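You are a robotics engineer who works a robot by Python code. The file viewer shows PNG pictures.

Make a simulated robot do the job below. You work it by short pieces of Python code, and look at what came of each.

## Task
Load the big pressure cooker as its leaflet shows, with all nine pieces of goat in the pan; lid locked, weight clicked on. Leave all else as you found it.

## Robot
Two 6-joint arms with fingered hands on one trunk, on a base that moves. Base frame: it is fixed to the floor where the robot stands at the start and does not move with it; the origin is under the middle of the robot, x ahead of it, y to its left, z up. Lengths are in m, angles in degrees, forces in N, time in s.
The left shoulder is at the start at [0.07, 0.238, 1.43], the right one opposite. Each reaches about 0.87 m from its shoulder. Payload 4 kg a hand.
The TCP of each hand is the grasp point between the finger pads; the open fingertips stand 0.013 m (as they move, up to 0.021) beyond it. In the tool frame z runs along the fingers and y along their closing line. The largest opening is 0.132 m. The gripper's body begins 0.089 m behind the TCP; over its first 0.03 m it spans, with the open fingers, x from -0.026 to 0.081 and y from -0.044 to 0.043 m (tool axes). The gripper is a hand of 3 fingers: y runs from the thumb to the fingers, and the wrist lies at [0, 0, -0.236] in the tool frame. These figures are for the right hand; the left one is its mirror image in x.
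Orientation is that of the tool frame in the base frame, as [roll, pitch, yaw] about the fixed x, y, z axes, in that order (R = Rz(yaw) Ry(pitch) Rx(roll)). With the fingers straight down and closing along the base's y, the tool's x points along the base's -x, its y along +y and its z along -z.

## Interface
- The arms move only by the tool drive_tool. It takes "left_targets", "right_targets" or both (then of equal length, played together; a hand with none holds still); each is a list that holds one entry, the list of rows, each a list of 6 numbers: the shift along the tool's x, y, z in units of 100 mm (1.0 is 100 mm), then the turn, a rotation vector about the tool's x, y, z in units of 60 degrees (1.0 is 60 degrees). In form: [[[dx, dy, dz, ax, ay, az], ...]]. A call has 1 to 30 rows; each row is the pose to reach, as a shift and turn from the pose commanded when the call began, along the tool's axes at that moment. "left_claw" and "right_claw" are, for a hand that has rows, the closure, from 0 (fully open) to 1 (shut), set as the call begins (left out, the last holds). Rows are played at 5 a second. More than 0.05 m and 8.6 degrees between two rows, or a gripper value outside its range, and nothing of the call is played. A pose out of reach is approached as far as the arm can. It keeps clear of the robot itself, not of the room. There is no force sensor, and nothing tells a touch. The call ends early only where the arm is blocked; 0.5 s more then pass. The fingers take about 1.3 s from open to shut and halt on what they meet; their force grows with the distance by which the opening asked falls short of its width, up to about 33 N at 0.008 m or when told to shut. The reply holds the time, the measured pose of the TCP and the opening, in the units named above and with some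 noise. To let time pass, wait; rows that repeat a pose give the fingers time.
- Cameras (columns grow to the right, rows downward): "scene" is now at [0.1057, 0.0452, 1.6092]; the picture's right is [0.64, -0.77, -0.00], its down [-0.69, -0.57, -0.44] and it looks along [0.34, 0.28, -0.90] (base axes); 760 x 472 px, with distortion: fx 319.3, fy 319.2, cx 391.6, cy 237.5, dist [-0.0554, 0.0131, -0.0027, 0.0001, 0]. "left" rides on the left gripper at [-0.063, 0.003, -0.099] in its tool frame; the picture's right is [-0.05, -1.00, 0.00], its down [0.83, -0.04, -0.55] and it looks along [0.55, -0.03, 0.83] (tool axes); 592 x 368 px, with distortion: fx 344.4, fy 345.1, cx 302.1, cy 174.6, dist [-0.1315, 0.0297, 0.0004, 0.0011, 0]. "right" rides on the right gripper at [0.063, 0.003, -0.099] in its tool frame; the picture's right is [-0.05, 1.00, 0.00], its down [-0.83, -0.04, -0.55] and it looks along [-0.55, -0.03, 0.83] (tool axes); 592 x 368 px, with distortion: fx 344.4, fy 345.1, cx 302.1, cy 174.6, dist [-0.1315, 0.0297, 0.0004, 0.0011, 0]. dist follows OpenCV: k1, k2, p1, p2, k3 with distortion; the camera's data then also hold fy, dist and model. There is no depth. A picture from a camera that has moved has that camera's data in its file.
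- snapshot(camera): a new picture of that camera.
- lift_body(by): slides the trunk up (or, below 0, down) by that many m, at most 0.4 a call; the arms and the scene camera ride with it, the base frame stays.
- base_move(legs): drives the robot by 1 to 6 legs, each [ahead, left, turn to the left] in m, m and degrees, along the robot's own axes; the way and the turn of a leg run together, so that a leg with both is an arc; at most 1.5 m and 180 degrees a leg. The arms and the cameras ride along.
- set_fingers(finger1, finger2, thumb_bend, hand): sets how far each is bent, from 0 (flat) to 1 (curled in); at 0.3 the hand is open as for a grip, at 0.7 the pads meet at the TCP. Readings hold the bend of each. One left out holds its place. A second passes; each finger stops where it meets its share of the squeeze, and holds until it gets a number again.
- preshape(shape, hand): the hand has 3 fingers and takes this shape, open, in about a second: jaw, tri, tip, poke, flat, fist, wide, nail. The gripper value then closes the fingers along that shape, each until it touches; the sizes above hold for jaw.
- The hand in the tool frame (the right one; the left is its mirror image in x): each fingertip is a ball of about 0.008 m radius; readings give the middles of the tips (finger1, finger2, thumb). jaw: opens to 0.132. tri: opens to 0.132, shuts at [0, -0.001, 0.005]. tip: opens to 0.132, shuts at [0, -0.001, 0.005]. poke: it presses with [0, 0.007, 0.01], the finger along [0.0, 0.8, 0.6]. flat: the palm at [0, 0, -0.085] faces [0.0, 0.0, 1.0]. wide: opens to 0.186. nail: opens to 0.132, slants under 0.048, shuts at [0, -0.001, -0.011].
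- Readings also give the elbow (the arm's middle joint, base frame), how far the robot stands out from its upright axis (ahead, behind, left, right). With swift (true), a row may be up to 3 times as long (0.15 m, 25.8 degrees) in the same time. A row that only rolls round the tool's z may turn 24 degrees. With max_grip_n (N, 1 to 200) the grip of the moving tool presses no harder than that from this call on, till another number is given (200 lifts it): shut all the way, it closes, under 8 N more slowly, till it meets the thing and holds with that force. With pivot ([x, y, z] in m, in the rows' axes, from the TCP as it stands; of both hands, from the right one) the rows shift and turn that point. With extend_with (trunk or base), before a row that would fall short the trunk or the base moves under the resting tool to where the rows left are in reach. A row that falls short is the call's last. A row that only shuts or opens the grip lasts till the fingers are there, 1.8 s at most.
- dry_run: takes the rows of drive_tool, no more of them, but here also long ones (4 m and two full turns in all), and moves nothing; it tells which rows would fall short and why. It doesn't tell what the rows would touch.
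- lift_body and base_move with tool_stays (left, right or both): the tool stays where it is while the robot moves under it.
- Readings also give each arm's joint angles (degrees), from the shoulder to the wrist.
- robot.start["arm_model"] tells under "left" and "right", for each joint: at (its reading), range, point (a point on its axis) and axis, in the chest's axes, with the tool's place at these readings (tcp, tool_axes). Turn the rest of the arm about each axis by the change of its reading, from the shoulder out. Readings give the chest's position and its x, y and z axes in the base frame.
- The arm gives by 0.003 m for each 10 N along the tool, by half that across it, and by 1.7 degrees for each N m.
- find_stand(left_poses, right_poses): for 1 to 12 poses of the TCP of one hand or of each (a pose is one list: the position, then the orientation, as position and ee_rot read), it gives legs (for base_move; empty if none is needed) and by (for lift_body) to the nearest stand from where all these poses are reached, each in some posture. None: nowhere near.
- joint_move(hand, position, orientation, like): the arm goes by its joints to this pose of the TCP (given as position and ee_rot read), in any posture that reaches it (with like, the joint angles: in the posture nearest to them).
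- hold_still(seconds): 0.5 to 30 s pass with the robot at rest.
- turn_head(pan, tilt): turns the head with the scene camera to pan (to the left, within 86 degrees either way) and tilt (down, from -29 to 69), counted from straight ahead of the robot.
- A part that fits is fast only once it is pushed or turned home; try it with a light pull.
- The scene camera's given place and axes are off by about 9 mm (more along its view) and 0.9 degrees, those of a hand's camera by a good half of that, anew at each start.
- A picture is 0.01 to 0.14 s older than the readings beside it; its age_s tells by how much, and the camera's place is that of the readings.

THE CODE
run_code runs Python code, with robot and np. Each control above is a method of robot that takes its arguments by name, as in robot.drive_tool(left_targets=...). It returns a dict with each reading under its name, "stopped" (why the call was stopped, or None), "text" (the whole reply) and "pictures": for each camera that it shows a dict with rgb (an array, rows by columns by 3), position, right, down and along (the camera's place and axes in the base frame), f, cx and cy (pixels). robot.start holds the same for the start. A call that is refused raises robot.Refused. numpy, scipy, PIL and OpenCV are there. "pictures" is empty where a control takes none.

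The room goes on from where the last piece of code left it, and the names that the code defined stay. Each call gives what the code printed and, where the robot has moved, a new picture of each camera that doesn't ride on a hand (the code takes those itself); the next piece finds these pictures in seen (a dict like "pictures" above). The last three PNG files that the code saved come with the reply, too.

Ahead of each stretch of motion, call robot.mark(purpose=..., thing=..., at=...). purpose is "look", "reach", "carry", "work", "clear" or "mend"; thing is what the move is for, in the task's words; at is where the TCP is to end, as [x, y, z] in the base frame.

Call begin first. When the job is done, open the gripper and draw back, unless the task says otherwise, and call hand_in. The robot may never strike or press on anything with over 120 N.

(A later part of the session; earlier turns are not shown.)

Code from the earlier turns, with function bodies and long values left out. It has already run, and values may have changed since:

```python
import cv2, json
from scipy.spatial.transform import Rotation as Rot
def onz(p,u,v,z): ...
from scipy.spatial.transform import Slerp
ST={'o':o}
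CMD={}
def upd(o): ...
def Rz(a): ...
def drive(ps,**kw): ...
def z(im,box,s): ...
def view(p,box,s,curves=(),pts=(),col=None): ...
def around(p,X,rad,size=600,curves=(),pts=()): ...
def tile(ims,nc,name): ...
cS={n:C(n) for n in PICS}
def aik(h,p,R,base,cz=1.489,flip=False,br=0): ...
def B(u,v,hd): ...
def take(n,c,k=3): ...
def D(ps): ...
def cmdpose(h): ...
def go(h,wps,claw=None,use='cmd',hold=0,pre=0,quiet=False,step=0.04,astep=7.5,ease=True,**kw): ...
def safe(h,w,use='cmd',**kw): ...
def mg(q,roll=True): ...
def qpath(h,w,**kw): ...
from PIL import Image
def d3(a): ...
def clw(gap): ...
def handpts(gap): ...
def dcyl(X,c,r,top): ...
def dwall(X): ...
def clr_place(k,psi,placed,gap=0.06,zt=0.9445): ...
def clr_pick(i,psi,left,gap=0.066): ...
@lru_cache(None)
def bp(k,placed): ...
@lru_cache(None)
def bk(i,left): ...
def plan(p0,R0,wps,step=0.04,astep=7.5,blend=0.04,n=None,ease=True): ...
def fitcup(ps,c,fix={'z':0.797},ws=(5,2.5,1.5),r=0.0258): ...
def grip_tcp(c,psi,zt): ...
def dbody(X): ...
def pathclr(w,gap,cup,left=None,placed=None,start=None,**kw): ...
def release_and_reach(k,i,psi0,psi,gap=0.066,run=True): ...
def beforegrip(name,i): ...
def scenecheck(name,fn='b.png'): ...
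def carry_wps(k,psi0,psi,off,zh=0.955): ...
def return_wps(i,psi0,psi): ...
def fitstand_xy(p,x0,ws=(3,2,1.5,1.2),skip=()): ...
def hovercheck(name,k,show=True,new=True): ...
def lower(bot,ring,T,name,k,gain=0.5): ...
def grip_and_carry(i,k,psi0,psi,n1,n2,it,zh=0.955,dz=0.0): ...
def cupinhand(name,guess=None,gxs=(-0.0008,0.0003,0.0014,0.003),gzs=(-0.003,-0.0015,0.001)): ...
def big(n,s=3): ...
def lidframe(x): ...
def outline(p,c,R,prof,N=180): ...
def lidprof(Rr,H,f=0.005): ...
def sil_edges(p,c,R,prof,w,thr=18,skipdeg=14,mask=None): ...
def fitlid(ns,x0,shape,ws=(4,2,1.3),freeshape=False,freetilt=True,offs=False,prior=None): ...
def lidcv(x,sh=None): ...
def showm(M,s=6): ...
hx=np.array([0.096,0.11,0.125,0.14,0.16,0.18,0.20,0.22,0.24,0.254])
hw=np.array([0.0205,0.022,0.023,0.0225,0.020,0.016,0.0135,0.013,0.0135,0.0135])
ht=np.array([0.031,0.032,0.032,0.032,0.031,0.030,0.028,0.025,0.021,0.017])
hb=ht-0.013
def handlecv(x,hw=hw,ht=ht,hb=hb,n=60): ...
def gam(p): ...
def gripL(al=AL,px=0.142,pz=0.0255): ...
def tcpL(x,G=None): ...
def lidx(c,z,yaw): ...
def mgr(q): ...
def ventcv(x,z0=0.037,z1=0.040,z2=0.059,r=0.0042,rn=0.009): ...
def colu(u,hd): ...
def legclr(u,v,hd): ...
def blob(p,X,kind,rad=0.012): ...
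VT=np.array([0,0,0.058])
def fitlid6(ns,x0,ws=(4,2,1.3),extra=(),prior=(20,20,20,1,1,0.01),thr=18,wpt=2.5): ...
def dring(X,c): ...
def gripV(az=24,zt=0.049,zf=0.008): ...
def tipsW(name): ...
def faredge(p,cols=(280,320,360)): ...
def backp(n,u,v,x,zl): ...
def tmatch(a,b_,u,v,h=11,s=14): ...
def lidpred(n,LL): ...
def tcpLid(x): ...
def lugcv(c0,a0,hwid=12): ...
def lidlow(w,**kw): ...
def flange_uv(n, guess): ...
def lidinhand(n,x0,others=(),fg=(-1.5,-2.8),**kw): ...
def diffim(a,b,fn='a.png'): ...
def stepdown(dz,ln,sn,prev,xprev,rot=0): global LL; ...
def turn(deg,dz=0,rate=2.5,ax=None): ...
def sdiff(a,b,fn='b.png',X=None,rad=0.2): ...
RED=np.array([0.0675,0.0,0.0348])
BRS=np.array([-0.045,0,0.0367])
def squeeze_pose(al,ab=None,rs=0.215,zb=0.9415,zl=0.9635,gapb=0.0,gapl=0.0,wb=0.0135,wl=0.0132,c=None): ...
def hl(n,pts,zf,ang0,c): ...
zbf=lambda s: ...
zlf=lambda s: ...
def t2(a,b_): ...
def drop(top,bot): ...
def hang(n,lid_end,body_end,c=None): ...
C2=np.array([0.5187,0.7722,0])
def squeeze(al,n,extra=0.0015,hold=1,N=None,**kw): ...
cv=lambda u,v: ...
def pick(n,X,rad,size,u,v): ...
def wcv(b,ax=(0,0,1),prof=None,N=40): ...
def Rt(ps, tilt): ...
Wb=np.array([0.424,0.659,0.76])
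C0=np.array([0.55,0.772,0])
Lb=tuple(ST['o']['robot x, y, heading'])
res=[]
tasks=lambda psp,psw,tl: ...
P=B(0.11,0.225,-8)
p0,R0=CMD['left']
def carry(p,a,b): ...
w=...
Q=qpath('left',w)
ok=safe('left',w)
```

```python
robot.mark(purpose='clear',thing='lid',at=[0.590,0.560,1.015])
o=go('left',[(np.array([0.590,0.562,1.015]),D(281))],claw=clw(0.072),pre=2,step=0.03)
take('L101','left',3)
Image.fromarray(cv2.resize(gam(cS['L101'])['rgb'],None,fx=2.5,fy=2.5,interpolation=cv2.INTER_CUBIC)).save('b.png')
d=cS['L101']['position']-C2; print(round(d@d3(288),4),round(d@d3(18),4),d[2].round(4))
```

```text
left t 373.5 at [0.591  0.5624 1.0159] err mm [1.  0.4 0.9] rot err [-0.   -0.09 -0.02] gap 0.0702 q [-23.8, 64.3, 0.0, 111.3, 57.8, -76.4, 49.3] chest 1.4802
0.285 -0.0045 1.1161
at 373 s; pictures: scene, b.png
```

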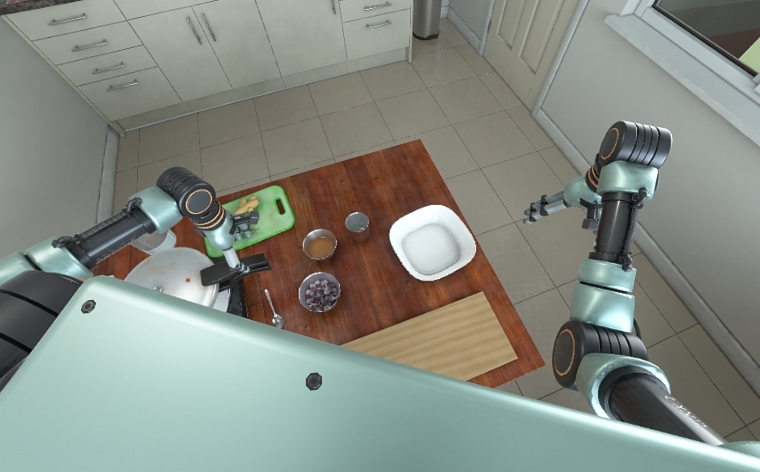

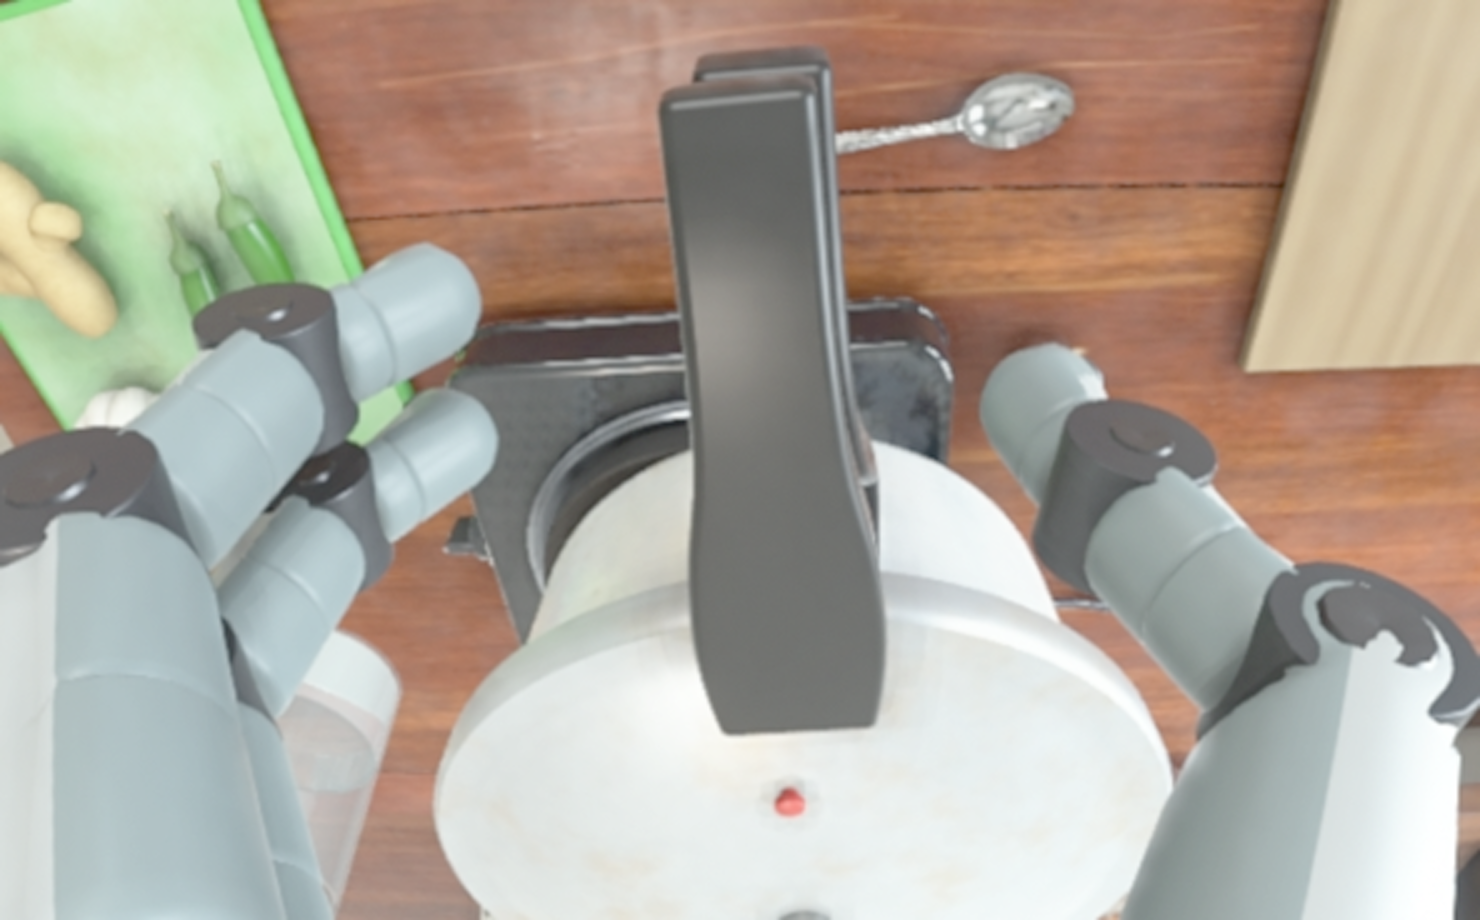

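```python
c=cS['L101']
f=lambda u,v,zz:(lambda d:np.round((d@d3(288),d@d3(18)),4))(onz(c,u/2.5-.3,v/2.5-.3,zz)-C2)
for zz in (0.96,0.965): print('lid',zz,f(660,110,zz),f(817,98,zz))
for zz in (0.9315,0.937,0.942): print('body',zz,f(695,72,zz),f(831,64,zz))
print('root',f(724,733,0.98),f(875,727,0.98),'dot',f(790,802,0.982))
tile([cv2.resize(z(gam(c)['rgb'],np.array([240,5,360,95]),8),(960,720))],1,'a.png')
```

```text
lid 0.96 [0.2497 0.0151] [ 0.2498 -0.0127]
lid 0.965 [0.2508 0.0145] [ 0.2509 -0.0125]
body 0.9315 [0.2504 0.0106] [ 0.2501 -0.0174]
body 0.937 [0.2515 0.0101] [ 0.2511 -0.017 ]
body 0.942 [0.2524 0.0097] [ 0.2521 -0.0166]
root [0.1016 0.0167] [ 0.1011 -0.0218] dot [0.0721 0.0012]
at 373 s; pictures: a.png
```

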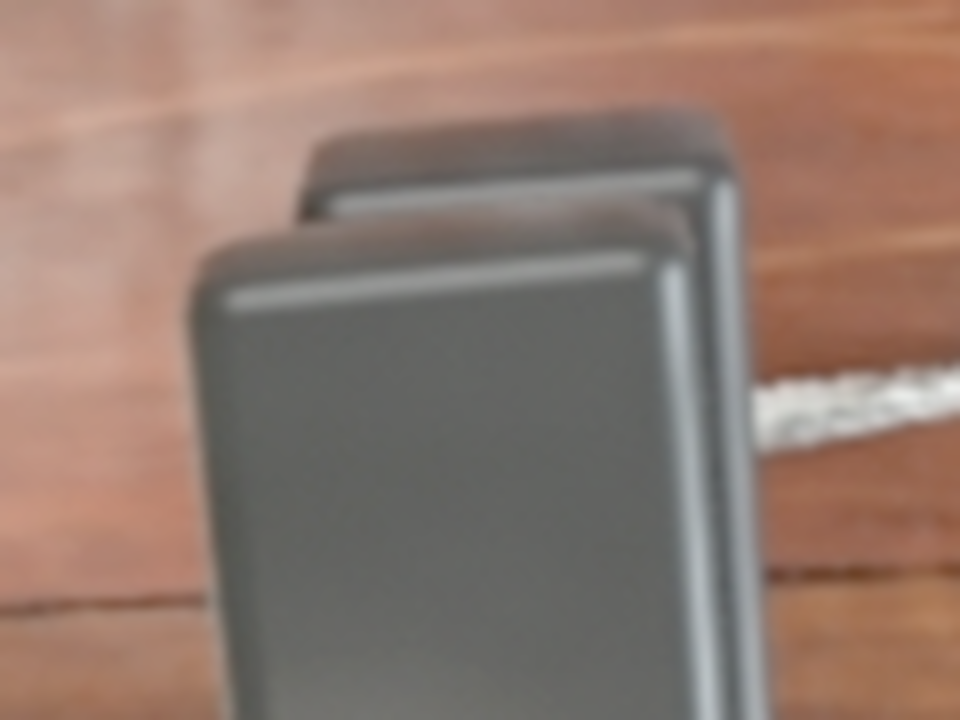

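```python
print(RED,BRS,VT)
x=lidx(C2,0.9447,288.5)
x1=fitlid6(['L101'],x,prior=(20,20,2000,200,200,0.01),wpt=0.01)
im=view(gam(c),np.array([120,150,520,368]),4,curves=[np.vstack(lidcv(x1)),np.vstack(handlecv(x1)),np.vstack(ventcv(x1))],pts=[lidframe(x1)[0]+lidframe(x1)[1]@RED])
tile([im],1,'a.png')
```

```text
[0.0675 0.     0.0348] [-0.045   0.      0.0367] [0.    0.    0.058]
 lid [0.5184 0.7725 0.946 ] tilt [-0.13  0.17] yaw 289.0 res 0.1 edges 50 pts [[0.4, 2.0]]
at 373 s; pictures: a.png
```

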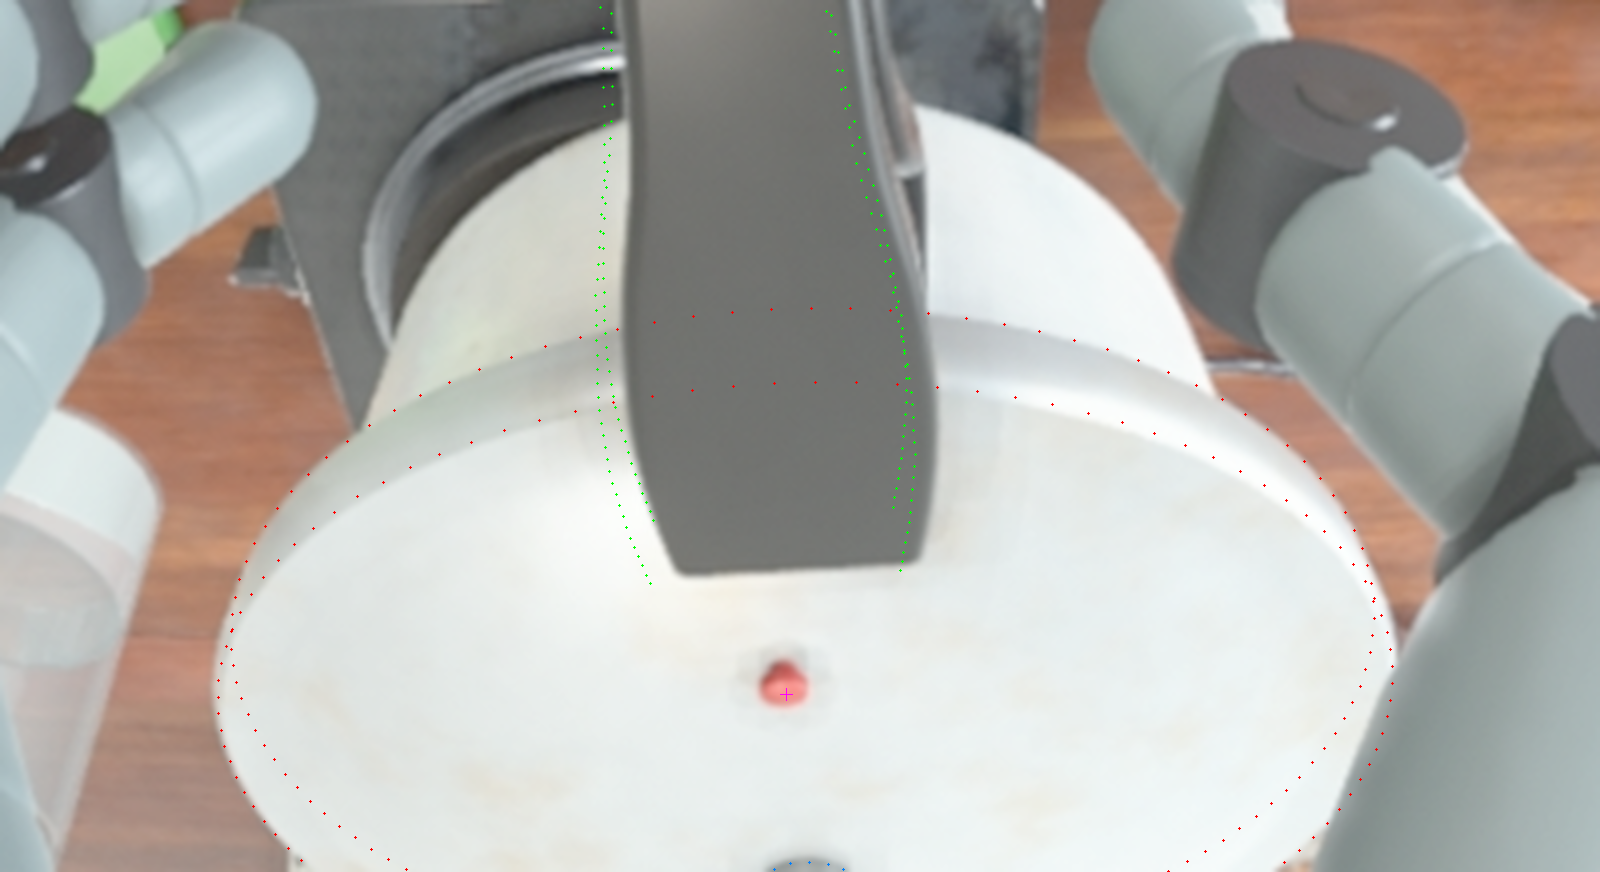

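```python
print(hx,hw,ht,hb)
ims=[]
for n in ['L86','L87','L88','L89','L90','L91','L92','L93','L94']:
    if n in cS: 
        im=cv2.resize(gam(cS[n])['rgb'],(592,368)).copy(); cv2.putText(im,n,(5,20),0,0.7,(255,255,0),2); ims.append(im)
tile(ims,3,'a.png')
x91=fitlid6(['L91'],lidx(C2,0.9447,314),prior=(20,20,2000,200,200,0.01))
im=view(gam(cS['L91']),np.array([100,0,500,368]),3,curves=[np.vstack(lidcv(x91)),np.vstack(handlecv(x91)),np.vstack(ventcv(x91))],pts=[lidframe(x91)[0]+lidframe(x91)[1]@RED])
tile([im],1,'b.png')
```

```text
[0.096 0.11  0.125 0.14  0.16  0.18  0.2   0.22  0.24  0.254] [0.0205 0.022  0.023  0.0225 0.02   0.016  0.0135 0.013  0.0135 0.0135] [0.031 0.032 0.032 0.032 0.031 0.03  0.028 0.025 0.021 0.017] [0.018 0.019 0.019 0.019 0.018 0.017 0.015 0.012 0.008 0.004]
 lid [0.5177 0.7724 0.9454] tilt [-0.09  0.36] yaw 314.5 res 0.17 edges 49 pts [[-0.0, 1.3]]
at 373 s; pictures: a.png, b.png
```

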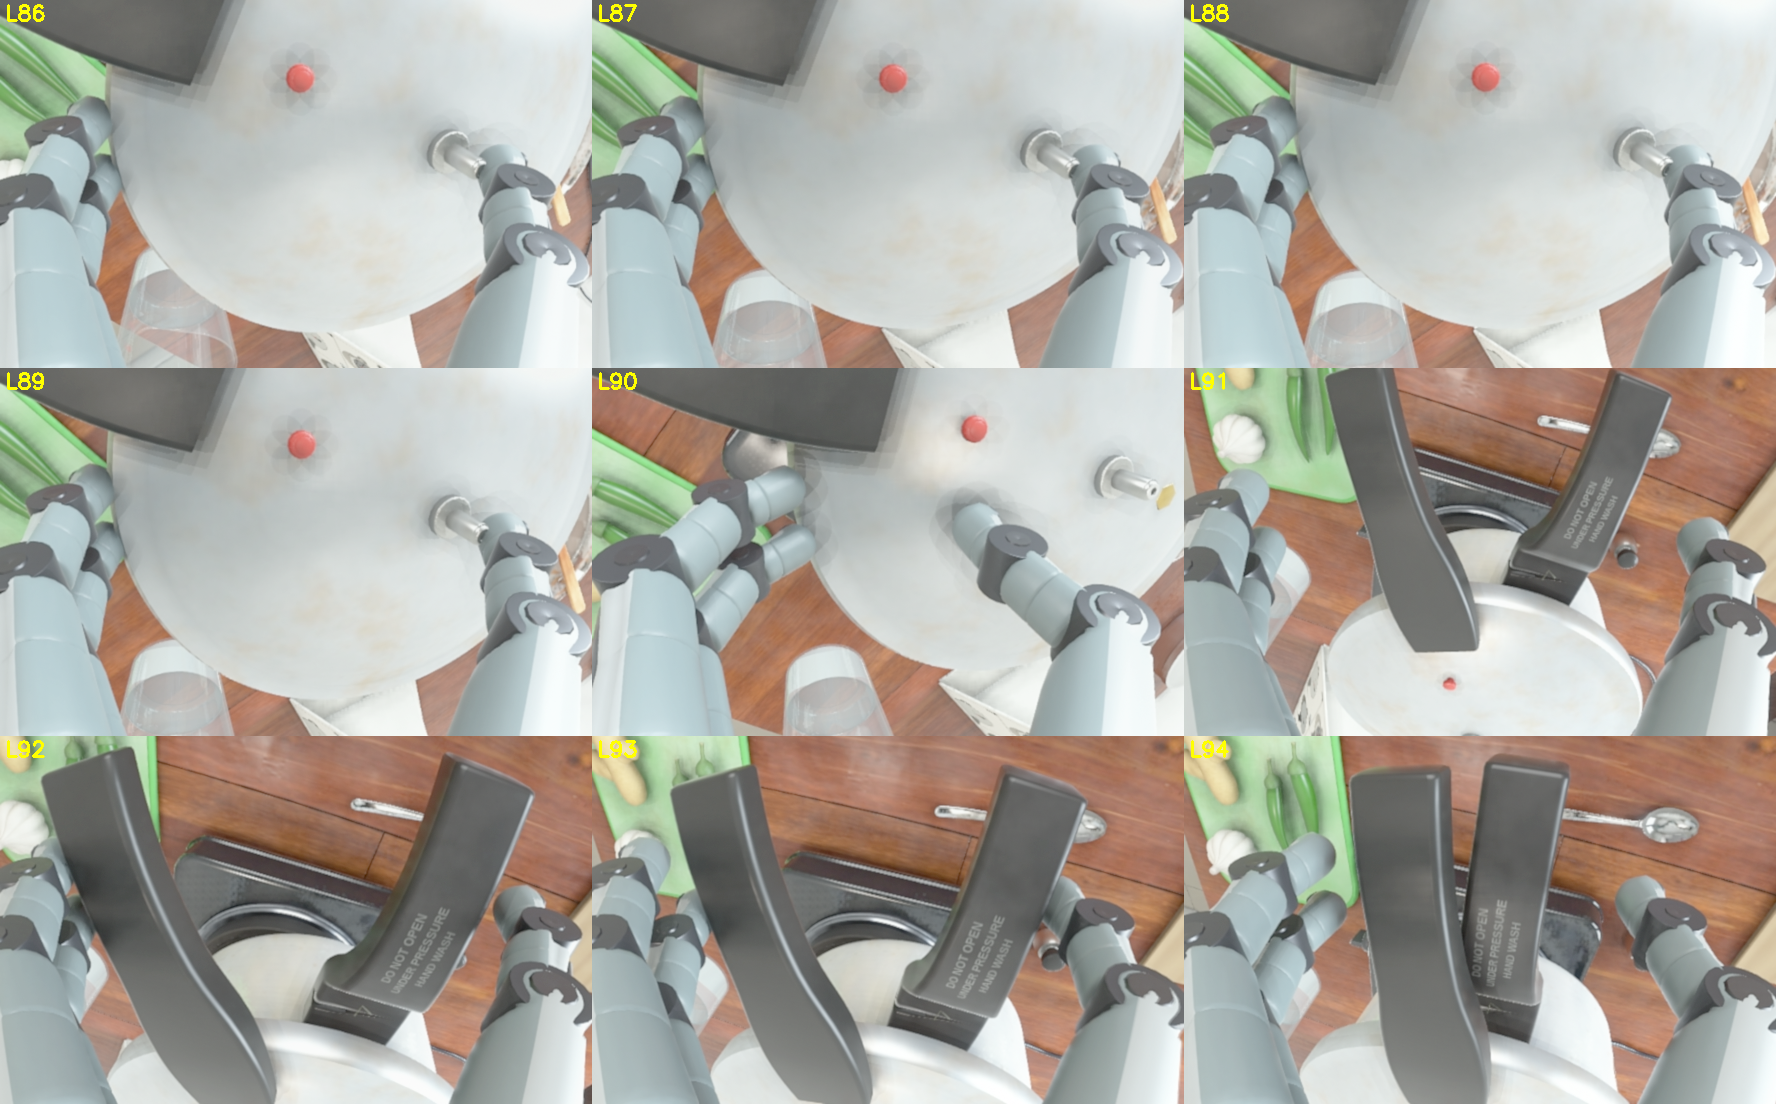

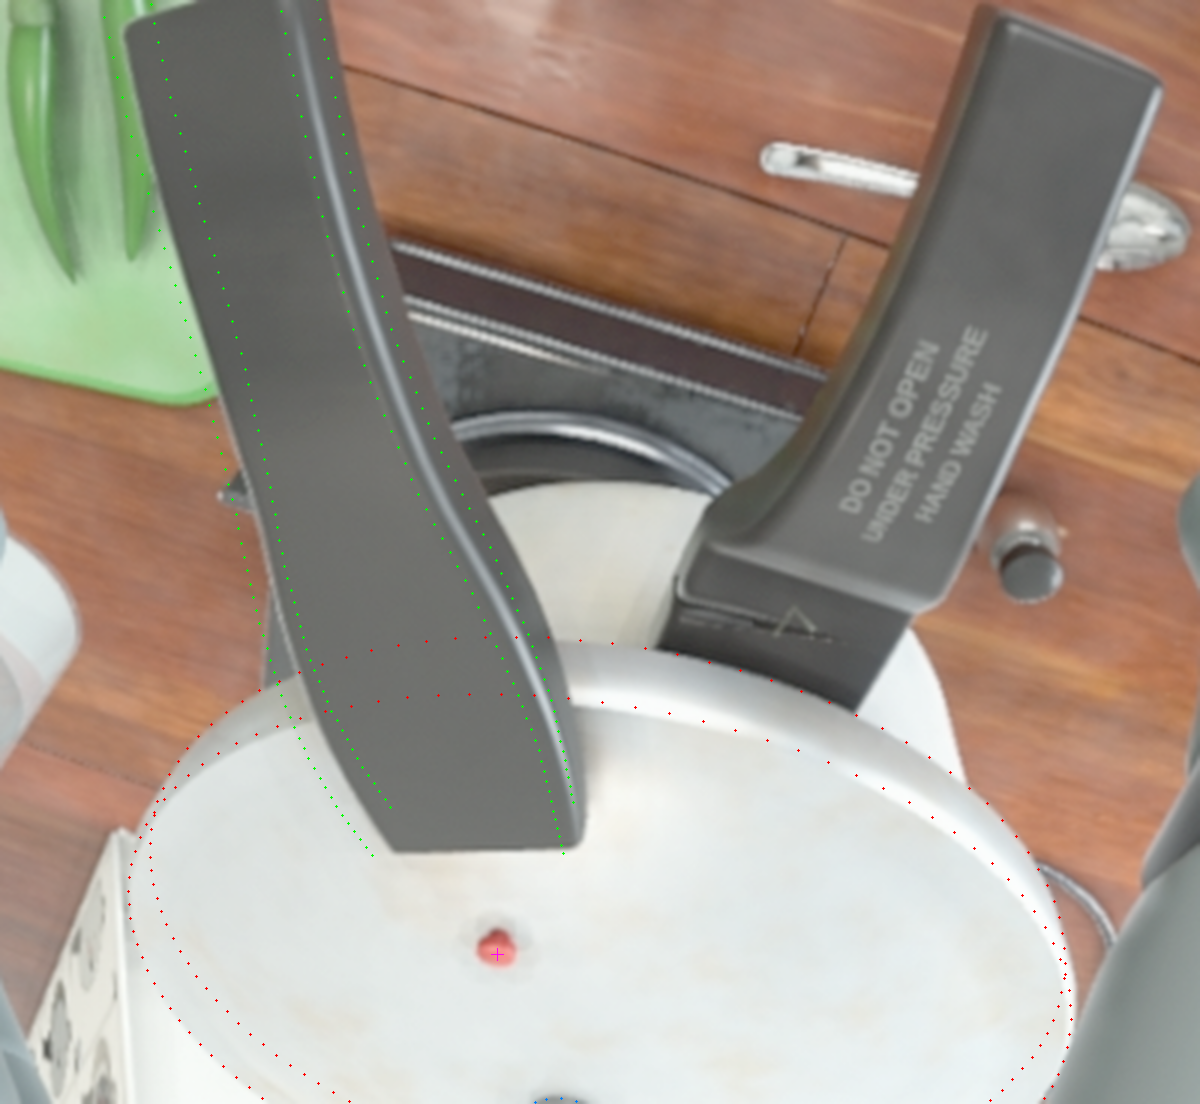

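```python
pL,RL=CMD['left']
ms=[mg(aik('left',pL,RL,tuple(np.array(Lb)+(np.array(P)-Lb)*t),1.48)) for t in np.linspace(0,1,6)]
print(np.round(ms,1))
if min(ms)>8:
    robot.mark(purpose='mend',thing='pressure cooker',at=[0.36,0.74,0.96])
    o=drive([P],tool_stays='left')
    o=upd(robot.turn_head(pan=36,tilt=50))
    take('S64','scene',3)
    Image.fromarray(cv2.resize(cS['S64']['rgb'],None,fx=2.5,fy=2.5,interpolation=cv2.INTER_CUBIC)).save('a.png')
```

```text
[22.6 18.2 11.   9.5 11.6 11.5]
legs [[-0.084, -0.002, 27.0]]
t 377.8 stopped None base [0.0409, 0.2495, 8.3] chestz 1.4817
  left [0.5894, 0.5587, 1.0158] [-179.8, -0.1, 100.6] gap 0.0702 q [32.6, -1.0, 0.0, 67.7, -0.9, -100.2, 2.9]
  right [0.6199, 0.0879, 1.0923] [179.8, 2.9, -171.8] gap 0.1322 q [26.9, 0.7, 0.0, 90.9, 0.9, -114.8, -89.8]
at 379 s; pictures: scene, a.png
```

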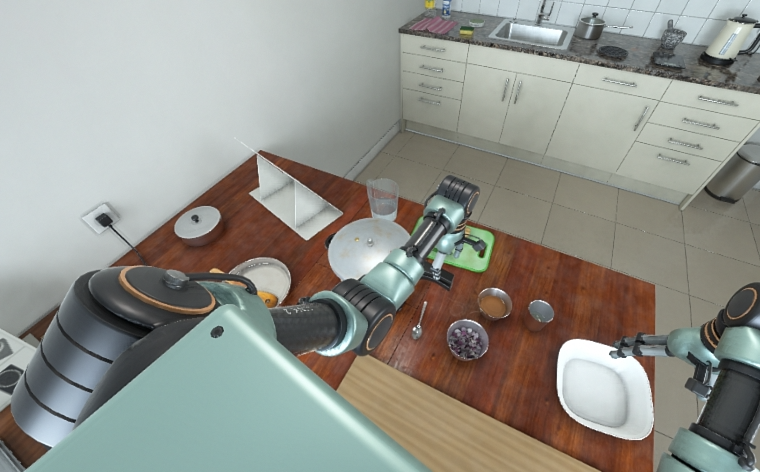

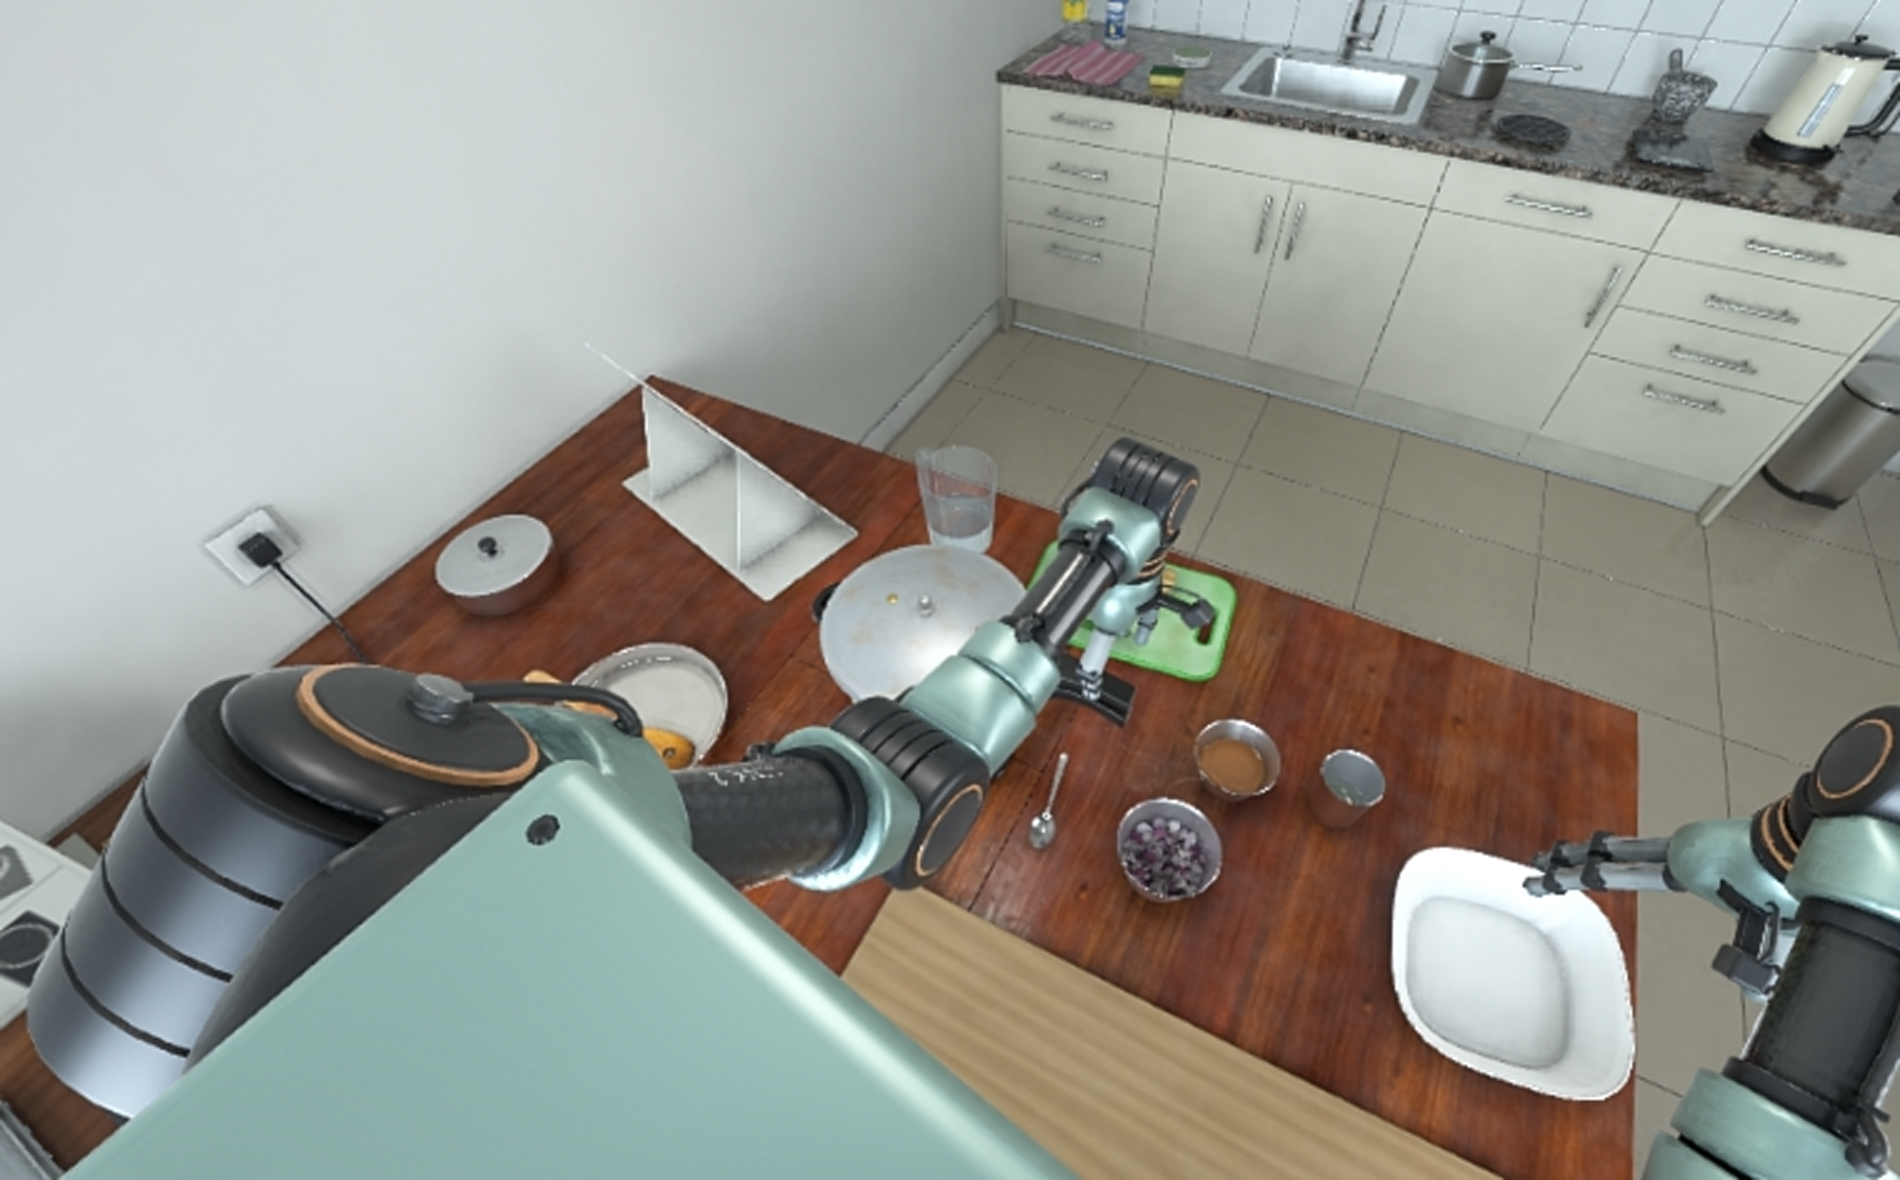

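```python
from scipy.optimize import least_squares
CL=np.array([0.5184,0.7725,0])
Rp=Rt(190,15); tp=[np.array(t) for t in ST['o']['left_fingertips']]; print(tp)
fw=max(tp[:2],key=lambda t:t[0]); th=tp[2]
def fr(xy):
    p=np.r_[xy,0]; return [np.hypot(*((p+Rp@t)-CL)[:2])-0.1347 for t in (fw,th)]
s=least_squares(fr,[0.39,0.73]); pc=np.r_[s.x,0.9515-(Rp@th)[2]]
print('contact',pc,[ (pc+Rp@t).round(4) for t in tp],[(np.degrees(np.arctan2(*((pc+Rp@t)-CL)[[1,0]]))%360).round(1) for t in tp])
CMD['left']=cmdpose('left'); print(CMD['left'][0])
pre=pc+0.02*d3(195)
w=[(np.array([0.46,0.61,1.005]),Rt(232,8)),(np.array([0.385,0.68,0.975]),Rt(202,13)),(pre,Rp)]
Q=qpath('left',w); ok=safe('left',w); print(ok)
for pp,RR in plan(*CMD['left'],w):
    print(pp.round(3),[ (lambda d:(float(round(np.hypot(*d[:2]),3)),float(round(d[2],3))))(pp+RR@t-CL) for t in tp])
```

```text
[array([-0.0116,  0.0439,  0.0045]), array([0.0115, 0.0439, 0.0059]), array([-0.0004, -0.0443,  0.0034])]
contact [0.391  0.7322 0.9549] [array([0.3887, 0.6872, 0.9475]), array([0.411 , 0.6912, 0.9522]), array([0.3837, 0.7759, 0.9515])] [np.float64(213.3), np.float64(217.1), np.float64(178.5)]
[0.5888 0.5607 1.0158]
n 14 qmin [ -18.   -1.    0.   68.   -2. -104.  -78.] qmax [ 32.  42.   0. 110.  37. -68.   0.] jump 7.8
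rows 14 worst 0.0000 margin 11.1 maxjump 7.9 q_end [-18.  43.   0. 104.  38. -67. -78.]
True
[0.582 0.563 1.015] [(0.24, 1.011), (0.219, 1.01), (0.217, 1.012)]
[0.565 0.57  1.014] [(0.231, 1.009), (0.21, 1.009), (0.204, 1.01)]
[0.546 0.577 1.012] [(0.222, 1.008), (0.201, 1.007), (0.192, 1.008)]
[0.527 0.585 1.011] [(0.214, 1.006), (0.194, 1.006), (0.182, 1.006)]
[0.507 0.592 1.009] [(0.208, 1.004), (0.188, 1.005), (0.174, 1.005)]
[0.488 0.599 1.007] [(0.203, 1.002), (0.183, 1.003), (0.168, 1.003)]
[0.469 0.607 1.005] [(0.2, 1.0), (0.181, 1.001), (0.164, 1.002)]
[0.45  0.619 1.001] [(0.195, 0.995), (0.175, 0.997), (0.159, 0.997)]
[0.432 0.636 0.994] [(0.188, 0.988), (0.169, 0.99), (0.154, 0.99)]
[0.414 0.653 0.987] [(0.185, 0.98), (0.165, 0.983), (0.153, 0.983)]
[0.396 0.67  0.979] [(0.184, 0.972), (0.164, 0.976), (0.155, 0.976)]
[0.382 0.692 0.97 ] [(0.181, 0.963), (0.161, 0.967), (0.155, 0.966)]
[0.374 0.717 0.959] [(0.176, 0.952), (0.155, 0.956), (0.154, 0.956)]
[0.372 0.727 0.955] [(0.174, 0.948), (0.153, 0.952), (0.154, 0.952)]
at 379 s; pictures: scene
```

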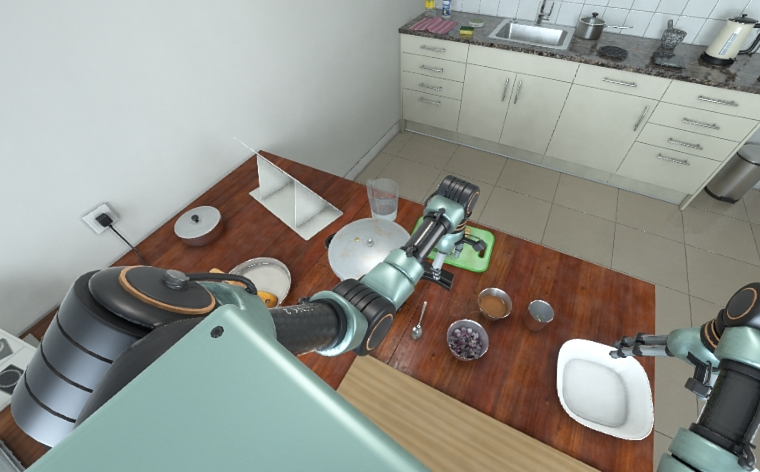

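```python
robot.mark(purpose='mend',thing='pressure cooker',at=pre.round(3).tolist())
o=go('left',w)
take('L102','left',3)
x2=fitlid6(['L102'],lidx(CL,0.9455,289),prior=(20,20,500,100,100,0.01))
c=cS['L102']
im=view(gam(c),np.array([0,0,592,368]),2.5,curves=[np.vstack(lidcv(x2)),np.vstack(ventcv(x2))])
tile([im],1,'a.png')
```

```text
left t 382.2 at [0.3735 0.7272 0.9538] err mm [ 1.8  0.1 -1.1] rot err [-0.22  0.16  0.13] gap 0.0702 q [-18.3, 43.2, 0.0, 103.8, 38.0, -67.3, -77.8] chest 1.4799
 lid [0.5195 0.7728 0.9452] tilt [0.19 0.12] yaw 289.0 res 0.22 edges 16 pts []
at 382 s; pictures: scene, a.png
```

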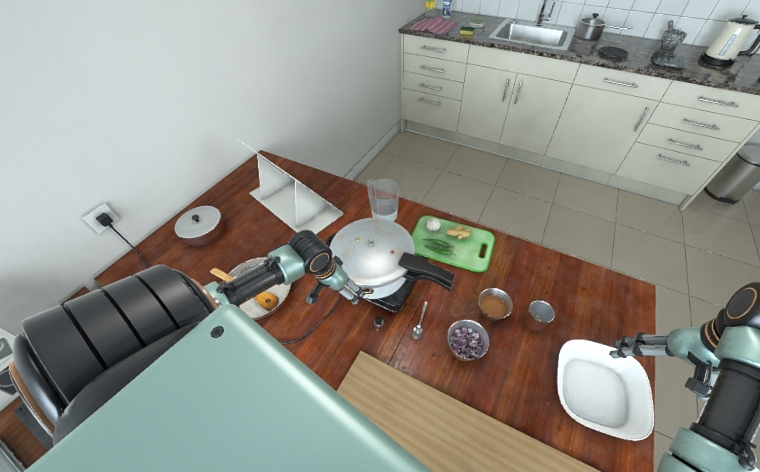

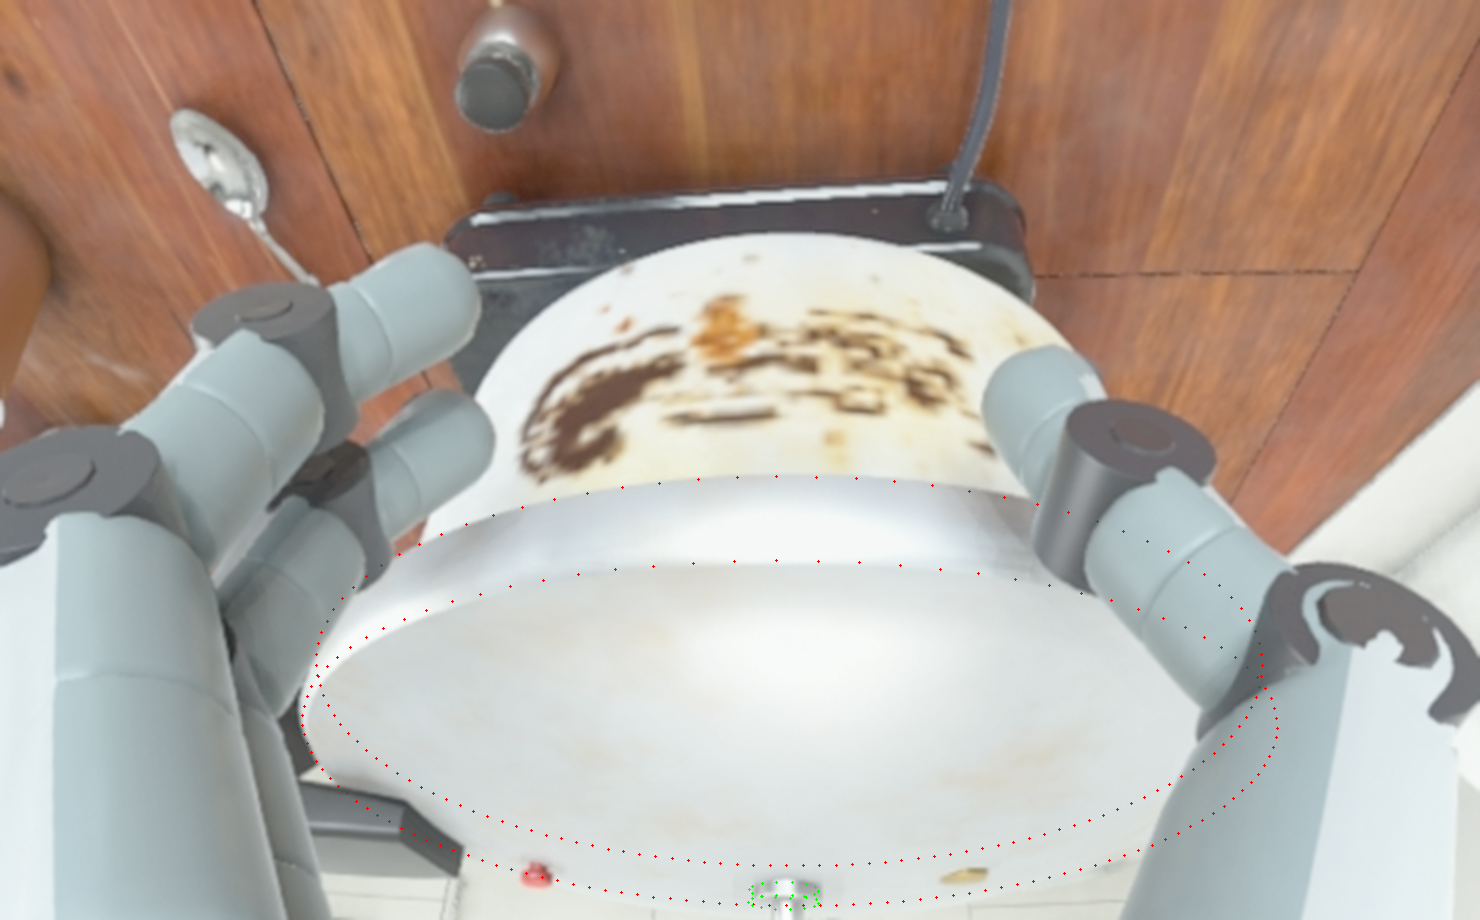

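```python
print([onz(c,u/2.5-.3,v/2.5-.3,0.772).round(3) for u,v in [(520,200),(750,186),(940,178)]], 'weight',onz(c,492/2.5-.3,97/2.5-.3,0.7945).round(4))
pend=pc+[0.033,0,0]
robot.mark(purpose='mend',thing='pressure cooker',at=pend.round(3).tolist())
o=go('left',[(pc+[-0.002,0,0.0005],Rp,0.012),(pend+[0,0,0.0005],Rp,0.006)],ease=False)
take('L103','left',3)
x3=fitlid6(['L103'],lidx([0.549,0.7725],0.9455,289),prior=(20,20,500,100,100,0.01))
c=cS['L103']
im=view(gam(c),np.array([0,0,592,368]),2.5,curves=[np.vstack(lidcv(x3)),np.vstack(ventcv(x3))])
tile([im],1,'a.png')
```

```text
[array([0.478, 0.665, 0.772]), array([0.453, 0.745, 0.772]), array([0.434, 0.808, 0.772])] weight [0.4258 0.6591 0.7945]
left t 384.3 at [0.4222 0.731  0.9561] err mm [-1.7 -1.2  0.7] rot err [0.14 0.5  0.31] gap 0.074 q [-6.9, 35.6, 0.0, 96.4, 33.6, -73.9, -83.9] chest 1.4818
 lid [0.5473 0.7712 0.9441] tilt [-1.89  1.88] yaw 284.7 res 0.09 edges 9 pts [[0.1, 0.0], [-1.5, 0.1]]
at 384 s; pictures: scene, a.png
```

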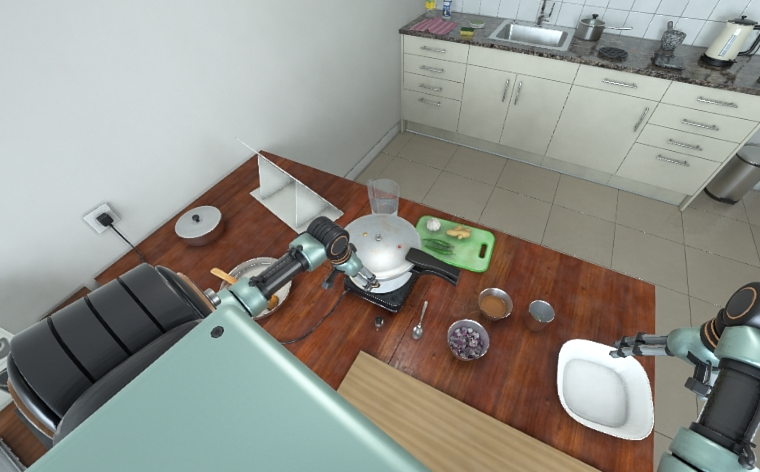

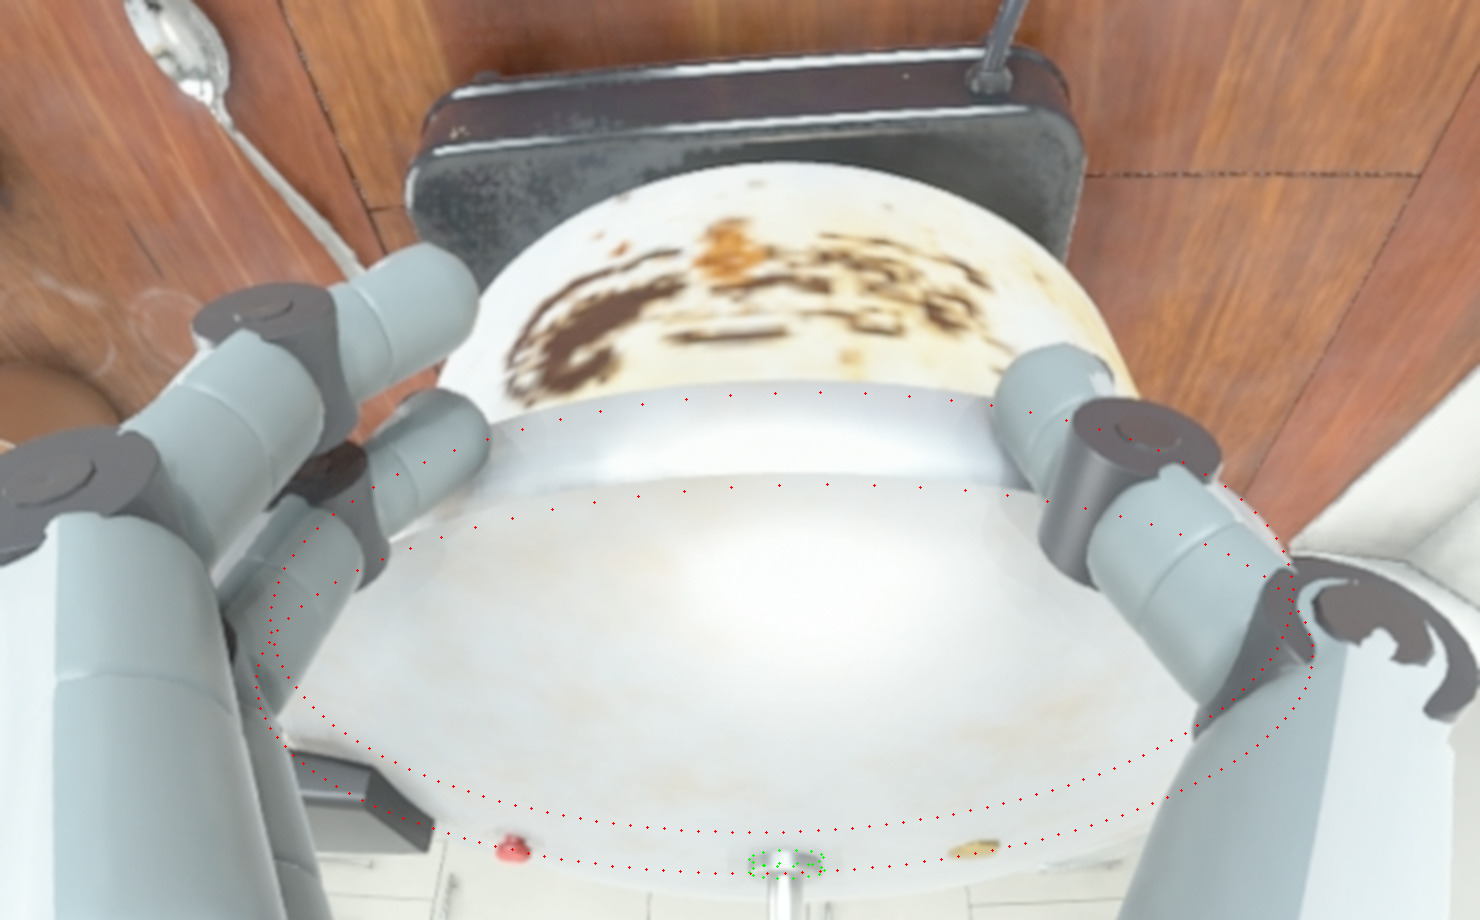

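```python
CL=np.array([0.547,0.772,0])
def handpts(g=0.044):
    P_=[]  # (x,y,z,r)
    for xs,sg in ((0.012,1),(-0.012,1),(0,-1)):
        ch=np.array([[g,0.005],[g+0.017,-0.02],[g+0.022,-0.055],[0.03,-0.095]])
        for a,b in zip(ch[:-1],ch[1:]):
            for t in np.linspace(0,1,5): q=a+(b-a)*t; P_.append([xs,sg*q[0],q[1],0.008 if q[1]>0 else 0.012])
    for zz in np.linspace(-0.09,-0.15,5):
        for y in (-0.018,0.018): P_.append([0,y,zz,0.03])
    for zz in np.linspace(-0.15,-0.21,5): P_.append([0,0,zz,0.042])
    P_.append([0,0,-0.236,0.064]); P_.append([-0.063,0,-0.1,0.025])
    return np.array(P_)
def clear(p,R,g=0.044):
    H=handpts(g); X=p+H[:,:3]@R.T; r=H[:,3]; d=X-CL; rr=np.hypot(d[:,0],d[:,1])
    cyl=lambda R_,z0,z1:(np.hypot(np.maximum(rr-R_,0),np.maximum(np.maximum(z0-X[:,2],X[:,2]-z1),0))-r).min()
    q=np.c_[(X-[0.478,0.665,0])@d3(17),(X-[0.484,0.636,0])@d3(107),X[:,2]]
    box=(np.linalg.norm(np.c_[np.maximum(-q[:,0],0),np.maximum(-q[:,1],0),np.maximum(q[:,2]-0.817,0)],axis=1)-r).min()
    return np.round([cyl(0.127,0.944,0.963),cyl(0.114,0.83,0.95),box],3)
Wb=np.array([0.425,0.6592,0.7595]); Rw=Rt(204,12)
def wpose(Wb,R,h=0.0135): return Wb+[0,0,h]-R@np.array([0,0.0012,0.005])
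pg=wpose(Wb,Rw); pa=pg-0.055*Rw[:,2]
w=[(np.array([0.398,0.715,0.945]),Rt(192,15)),(np.array([0.398,0.662,0.875]),Rt(200,13)),(pa,Rw)]
for pp,RR in plan(*CMD['left'],w+[(pg,Rw)]): print(pp.round(3),clear(pp,RR))
Q=qpath('left',w+[(pg,Rw)]); print(safe('left',w))
```

```text
[0.415 0.726 0.952] [0.002 0.015 0.127]
[0.402 0.71  0.937] [0.019 0.031 0.119]
[0.398 0.689 0.911] [0.035 0.041 0.1  ]
[0.399 0.67  0.882] [0.039 0.047 0.079]
[0.406 0.659 0.851] [0.039 0.047 0.054]
[0.416 0.657 0.817] [0.036 0.042 0.034]
[0.421 0.659 0.789] [0.03  0.039 0.027]
[0.424 0.66  0.778] [0.03  0.036 0.025]
n 8 qmin [-10.  11.   0.  60.  10. -73. -83.] qmax [  4.  34.   0.  98.  32. -53. -77.] jump 10.1
rows 6 worst 0.0000 margin 36.8 maxjump 7.5 q_end [ -3.  14.   0.  78.  11. -64. -76.]
True
at 384 s; pictures: scene
```

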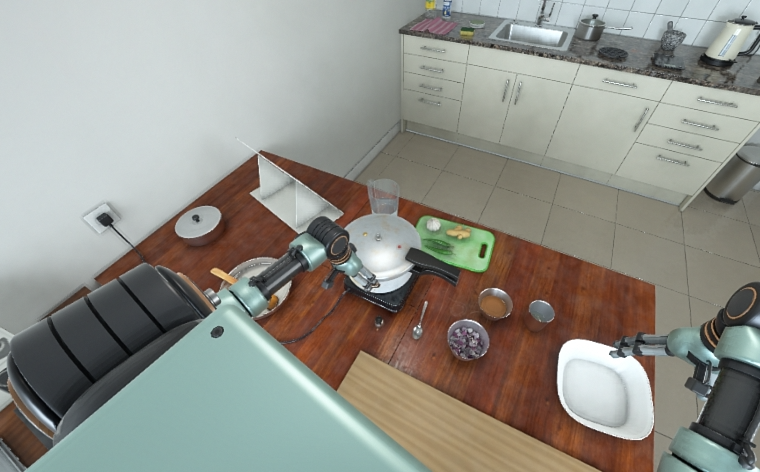

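```python
w=[(np.array([0.397,0.720,0.950]),Rt(192,15)),(np.array([0.398,0.662,0.875]),Rt(200,13)),(pa,Rw)]
robot.mark(purpose='reach',thing='weight',at=pg.round(3).tolist())
o=go('left',w,step=0.03,claw=clw(0.060))
take('L104','left',3); c=cS['L104']
im=view(gam(c),np.array([0,0,592,368]),2.5,curves=wcv(Wb))
tile([im],1,'a.png')
tile([around(gam(c),Wb+[0,0,0.018],0.03,800,curves=wcv(Wb)),around(gam(c),Wb+[0,0,0.018],0.03,800)],2,'b.png')
print(o['left_fingertips'])
```

```text
left t 387.1 at [0.4148 0.6545 0.832 ] err mm [ 1.7 -0.7  0.4] rot err [-0.15 -0.13 -0.26] gap 0.0597 q [-4.0, 14.1, 0.0, 79.6, 11.6, -64.0, -76.1] chest 1.481
[[-0.0124, 0.0381, 0.0052], [0.011, 0.0381, 0.0051], [-0.0003, -0.0392, 0.0039]]
at 387 s; pictures: scene, a.png, b.png
```

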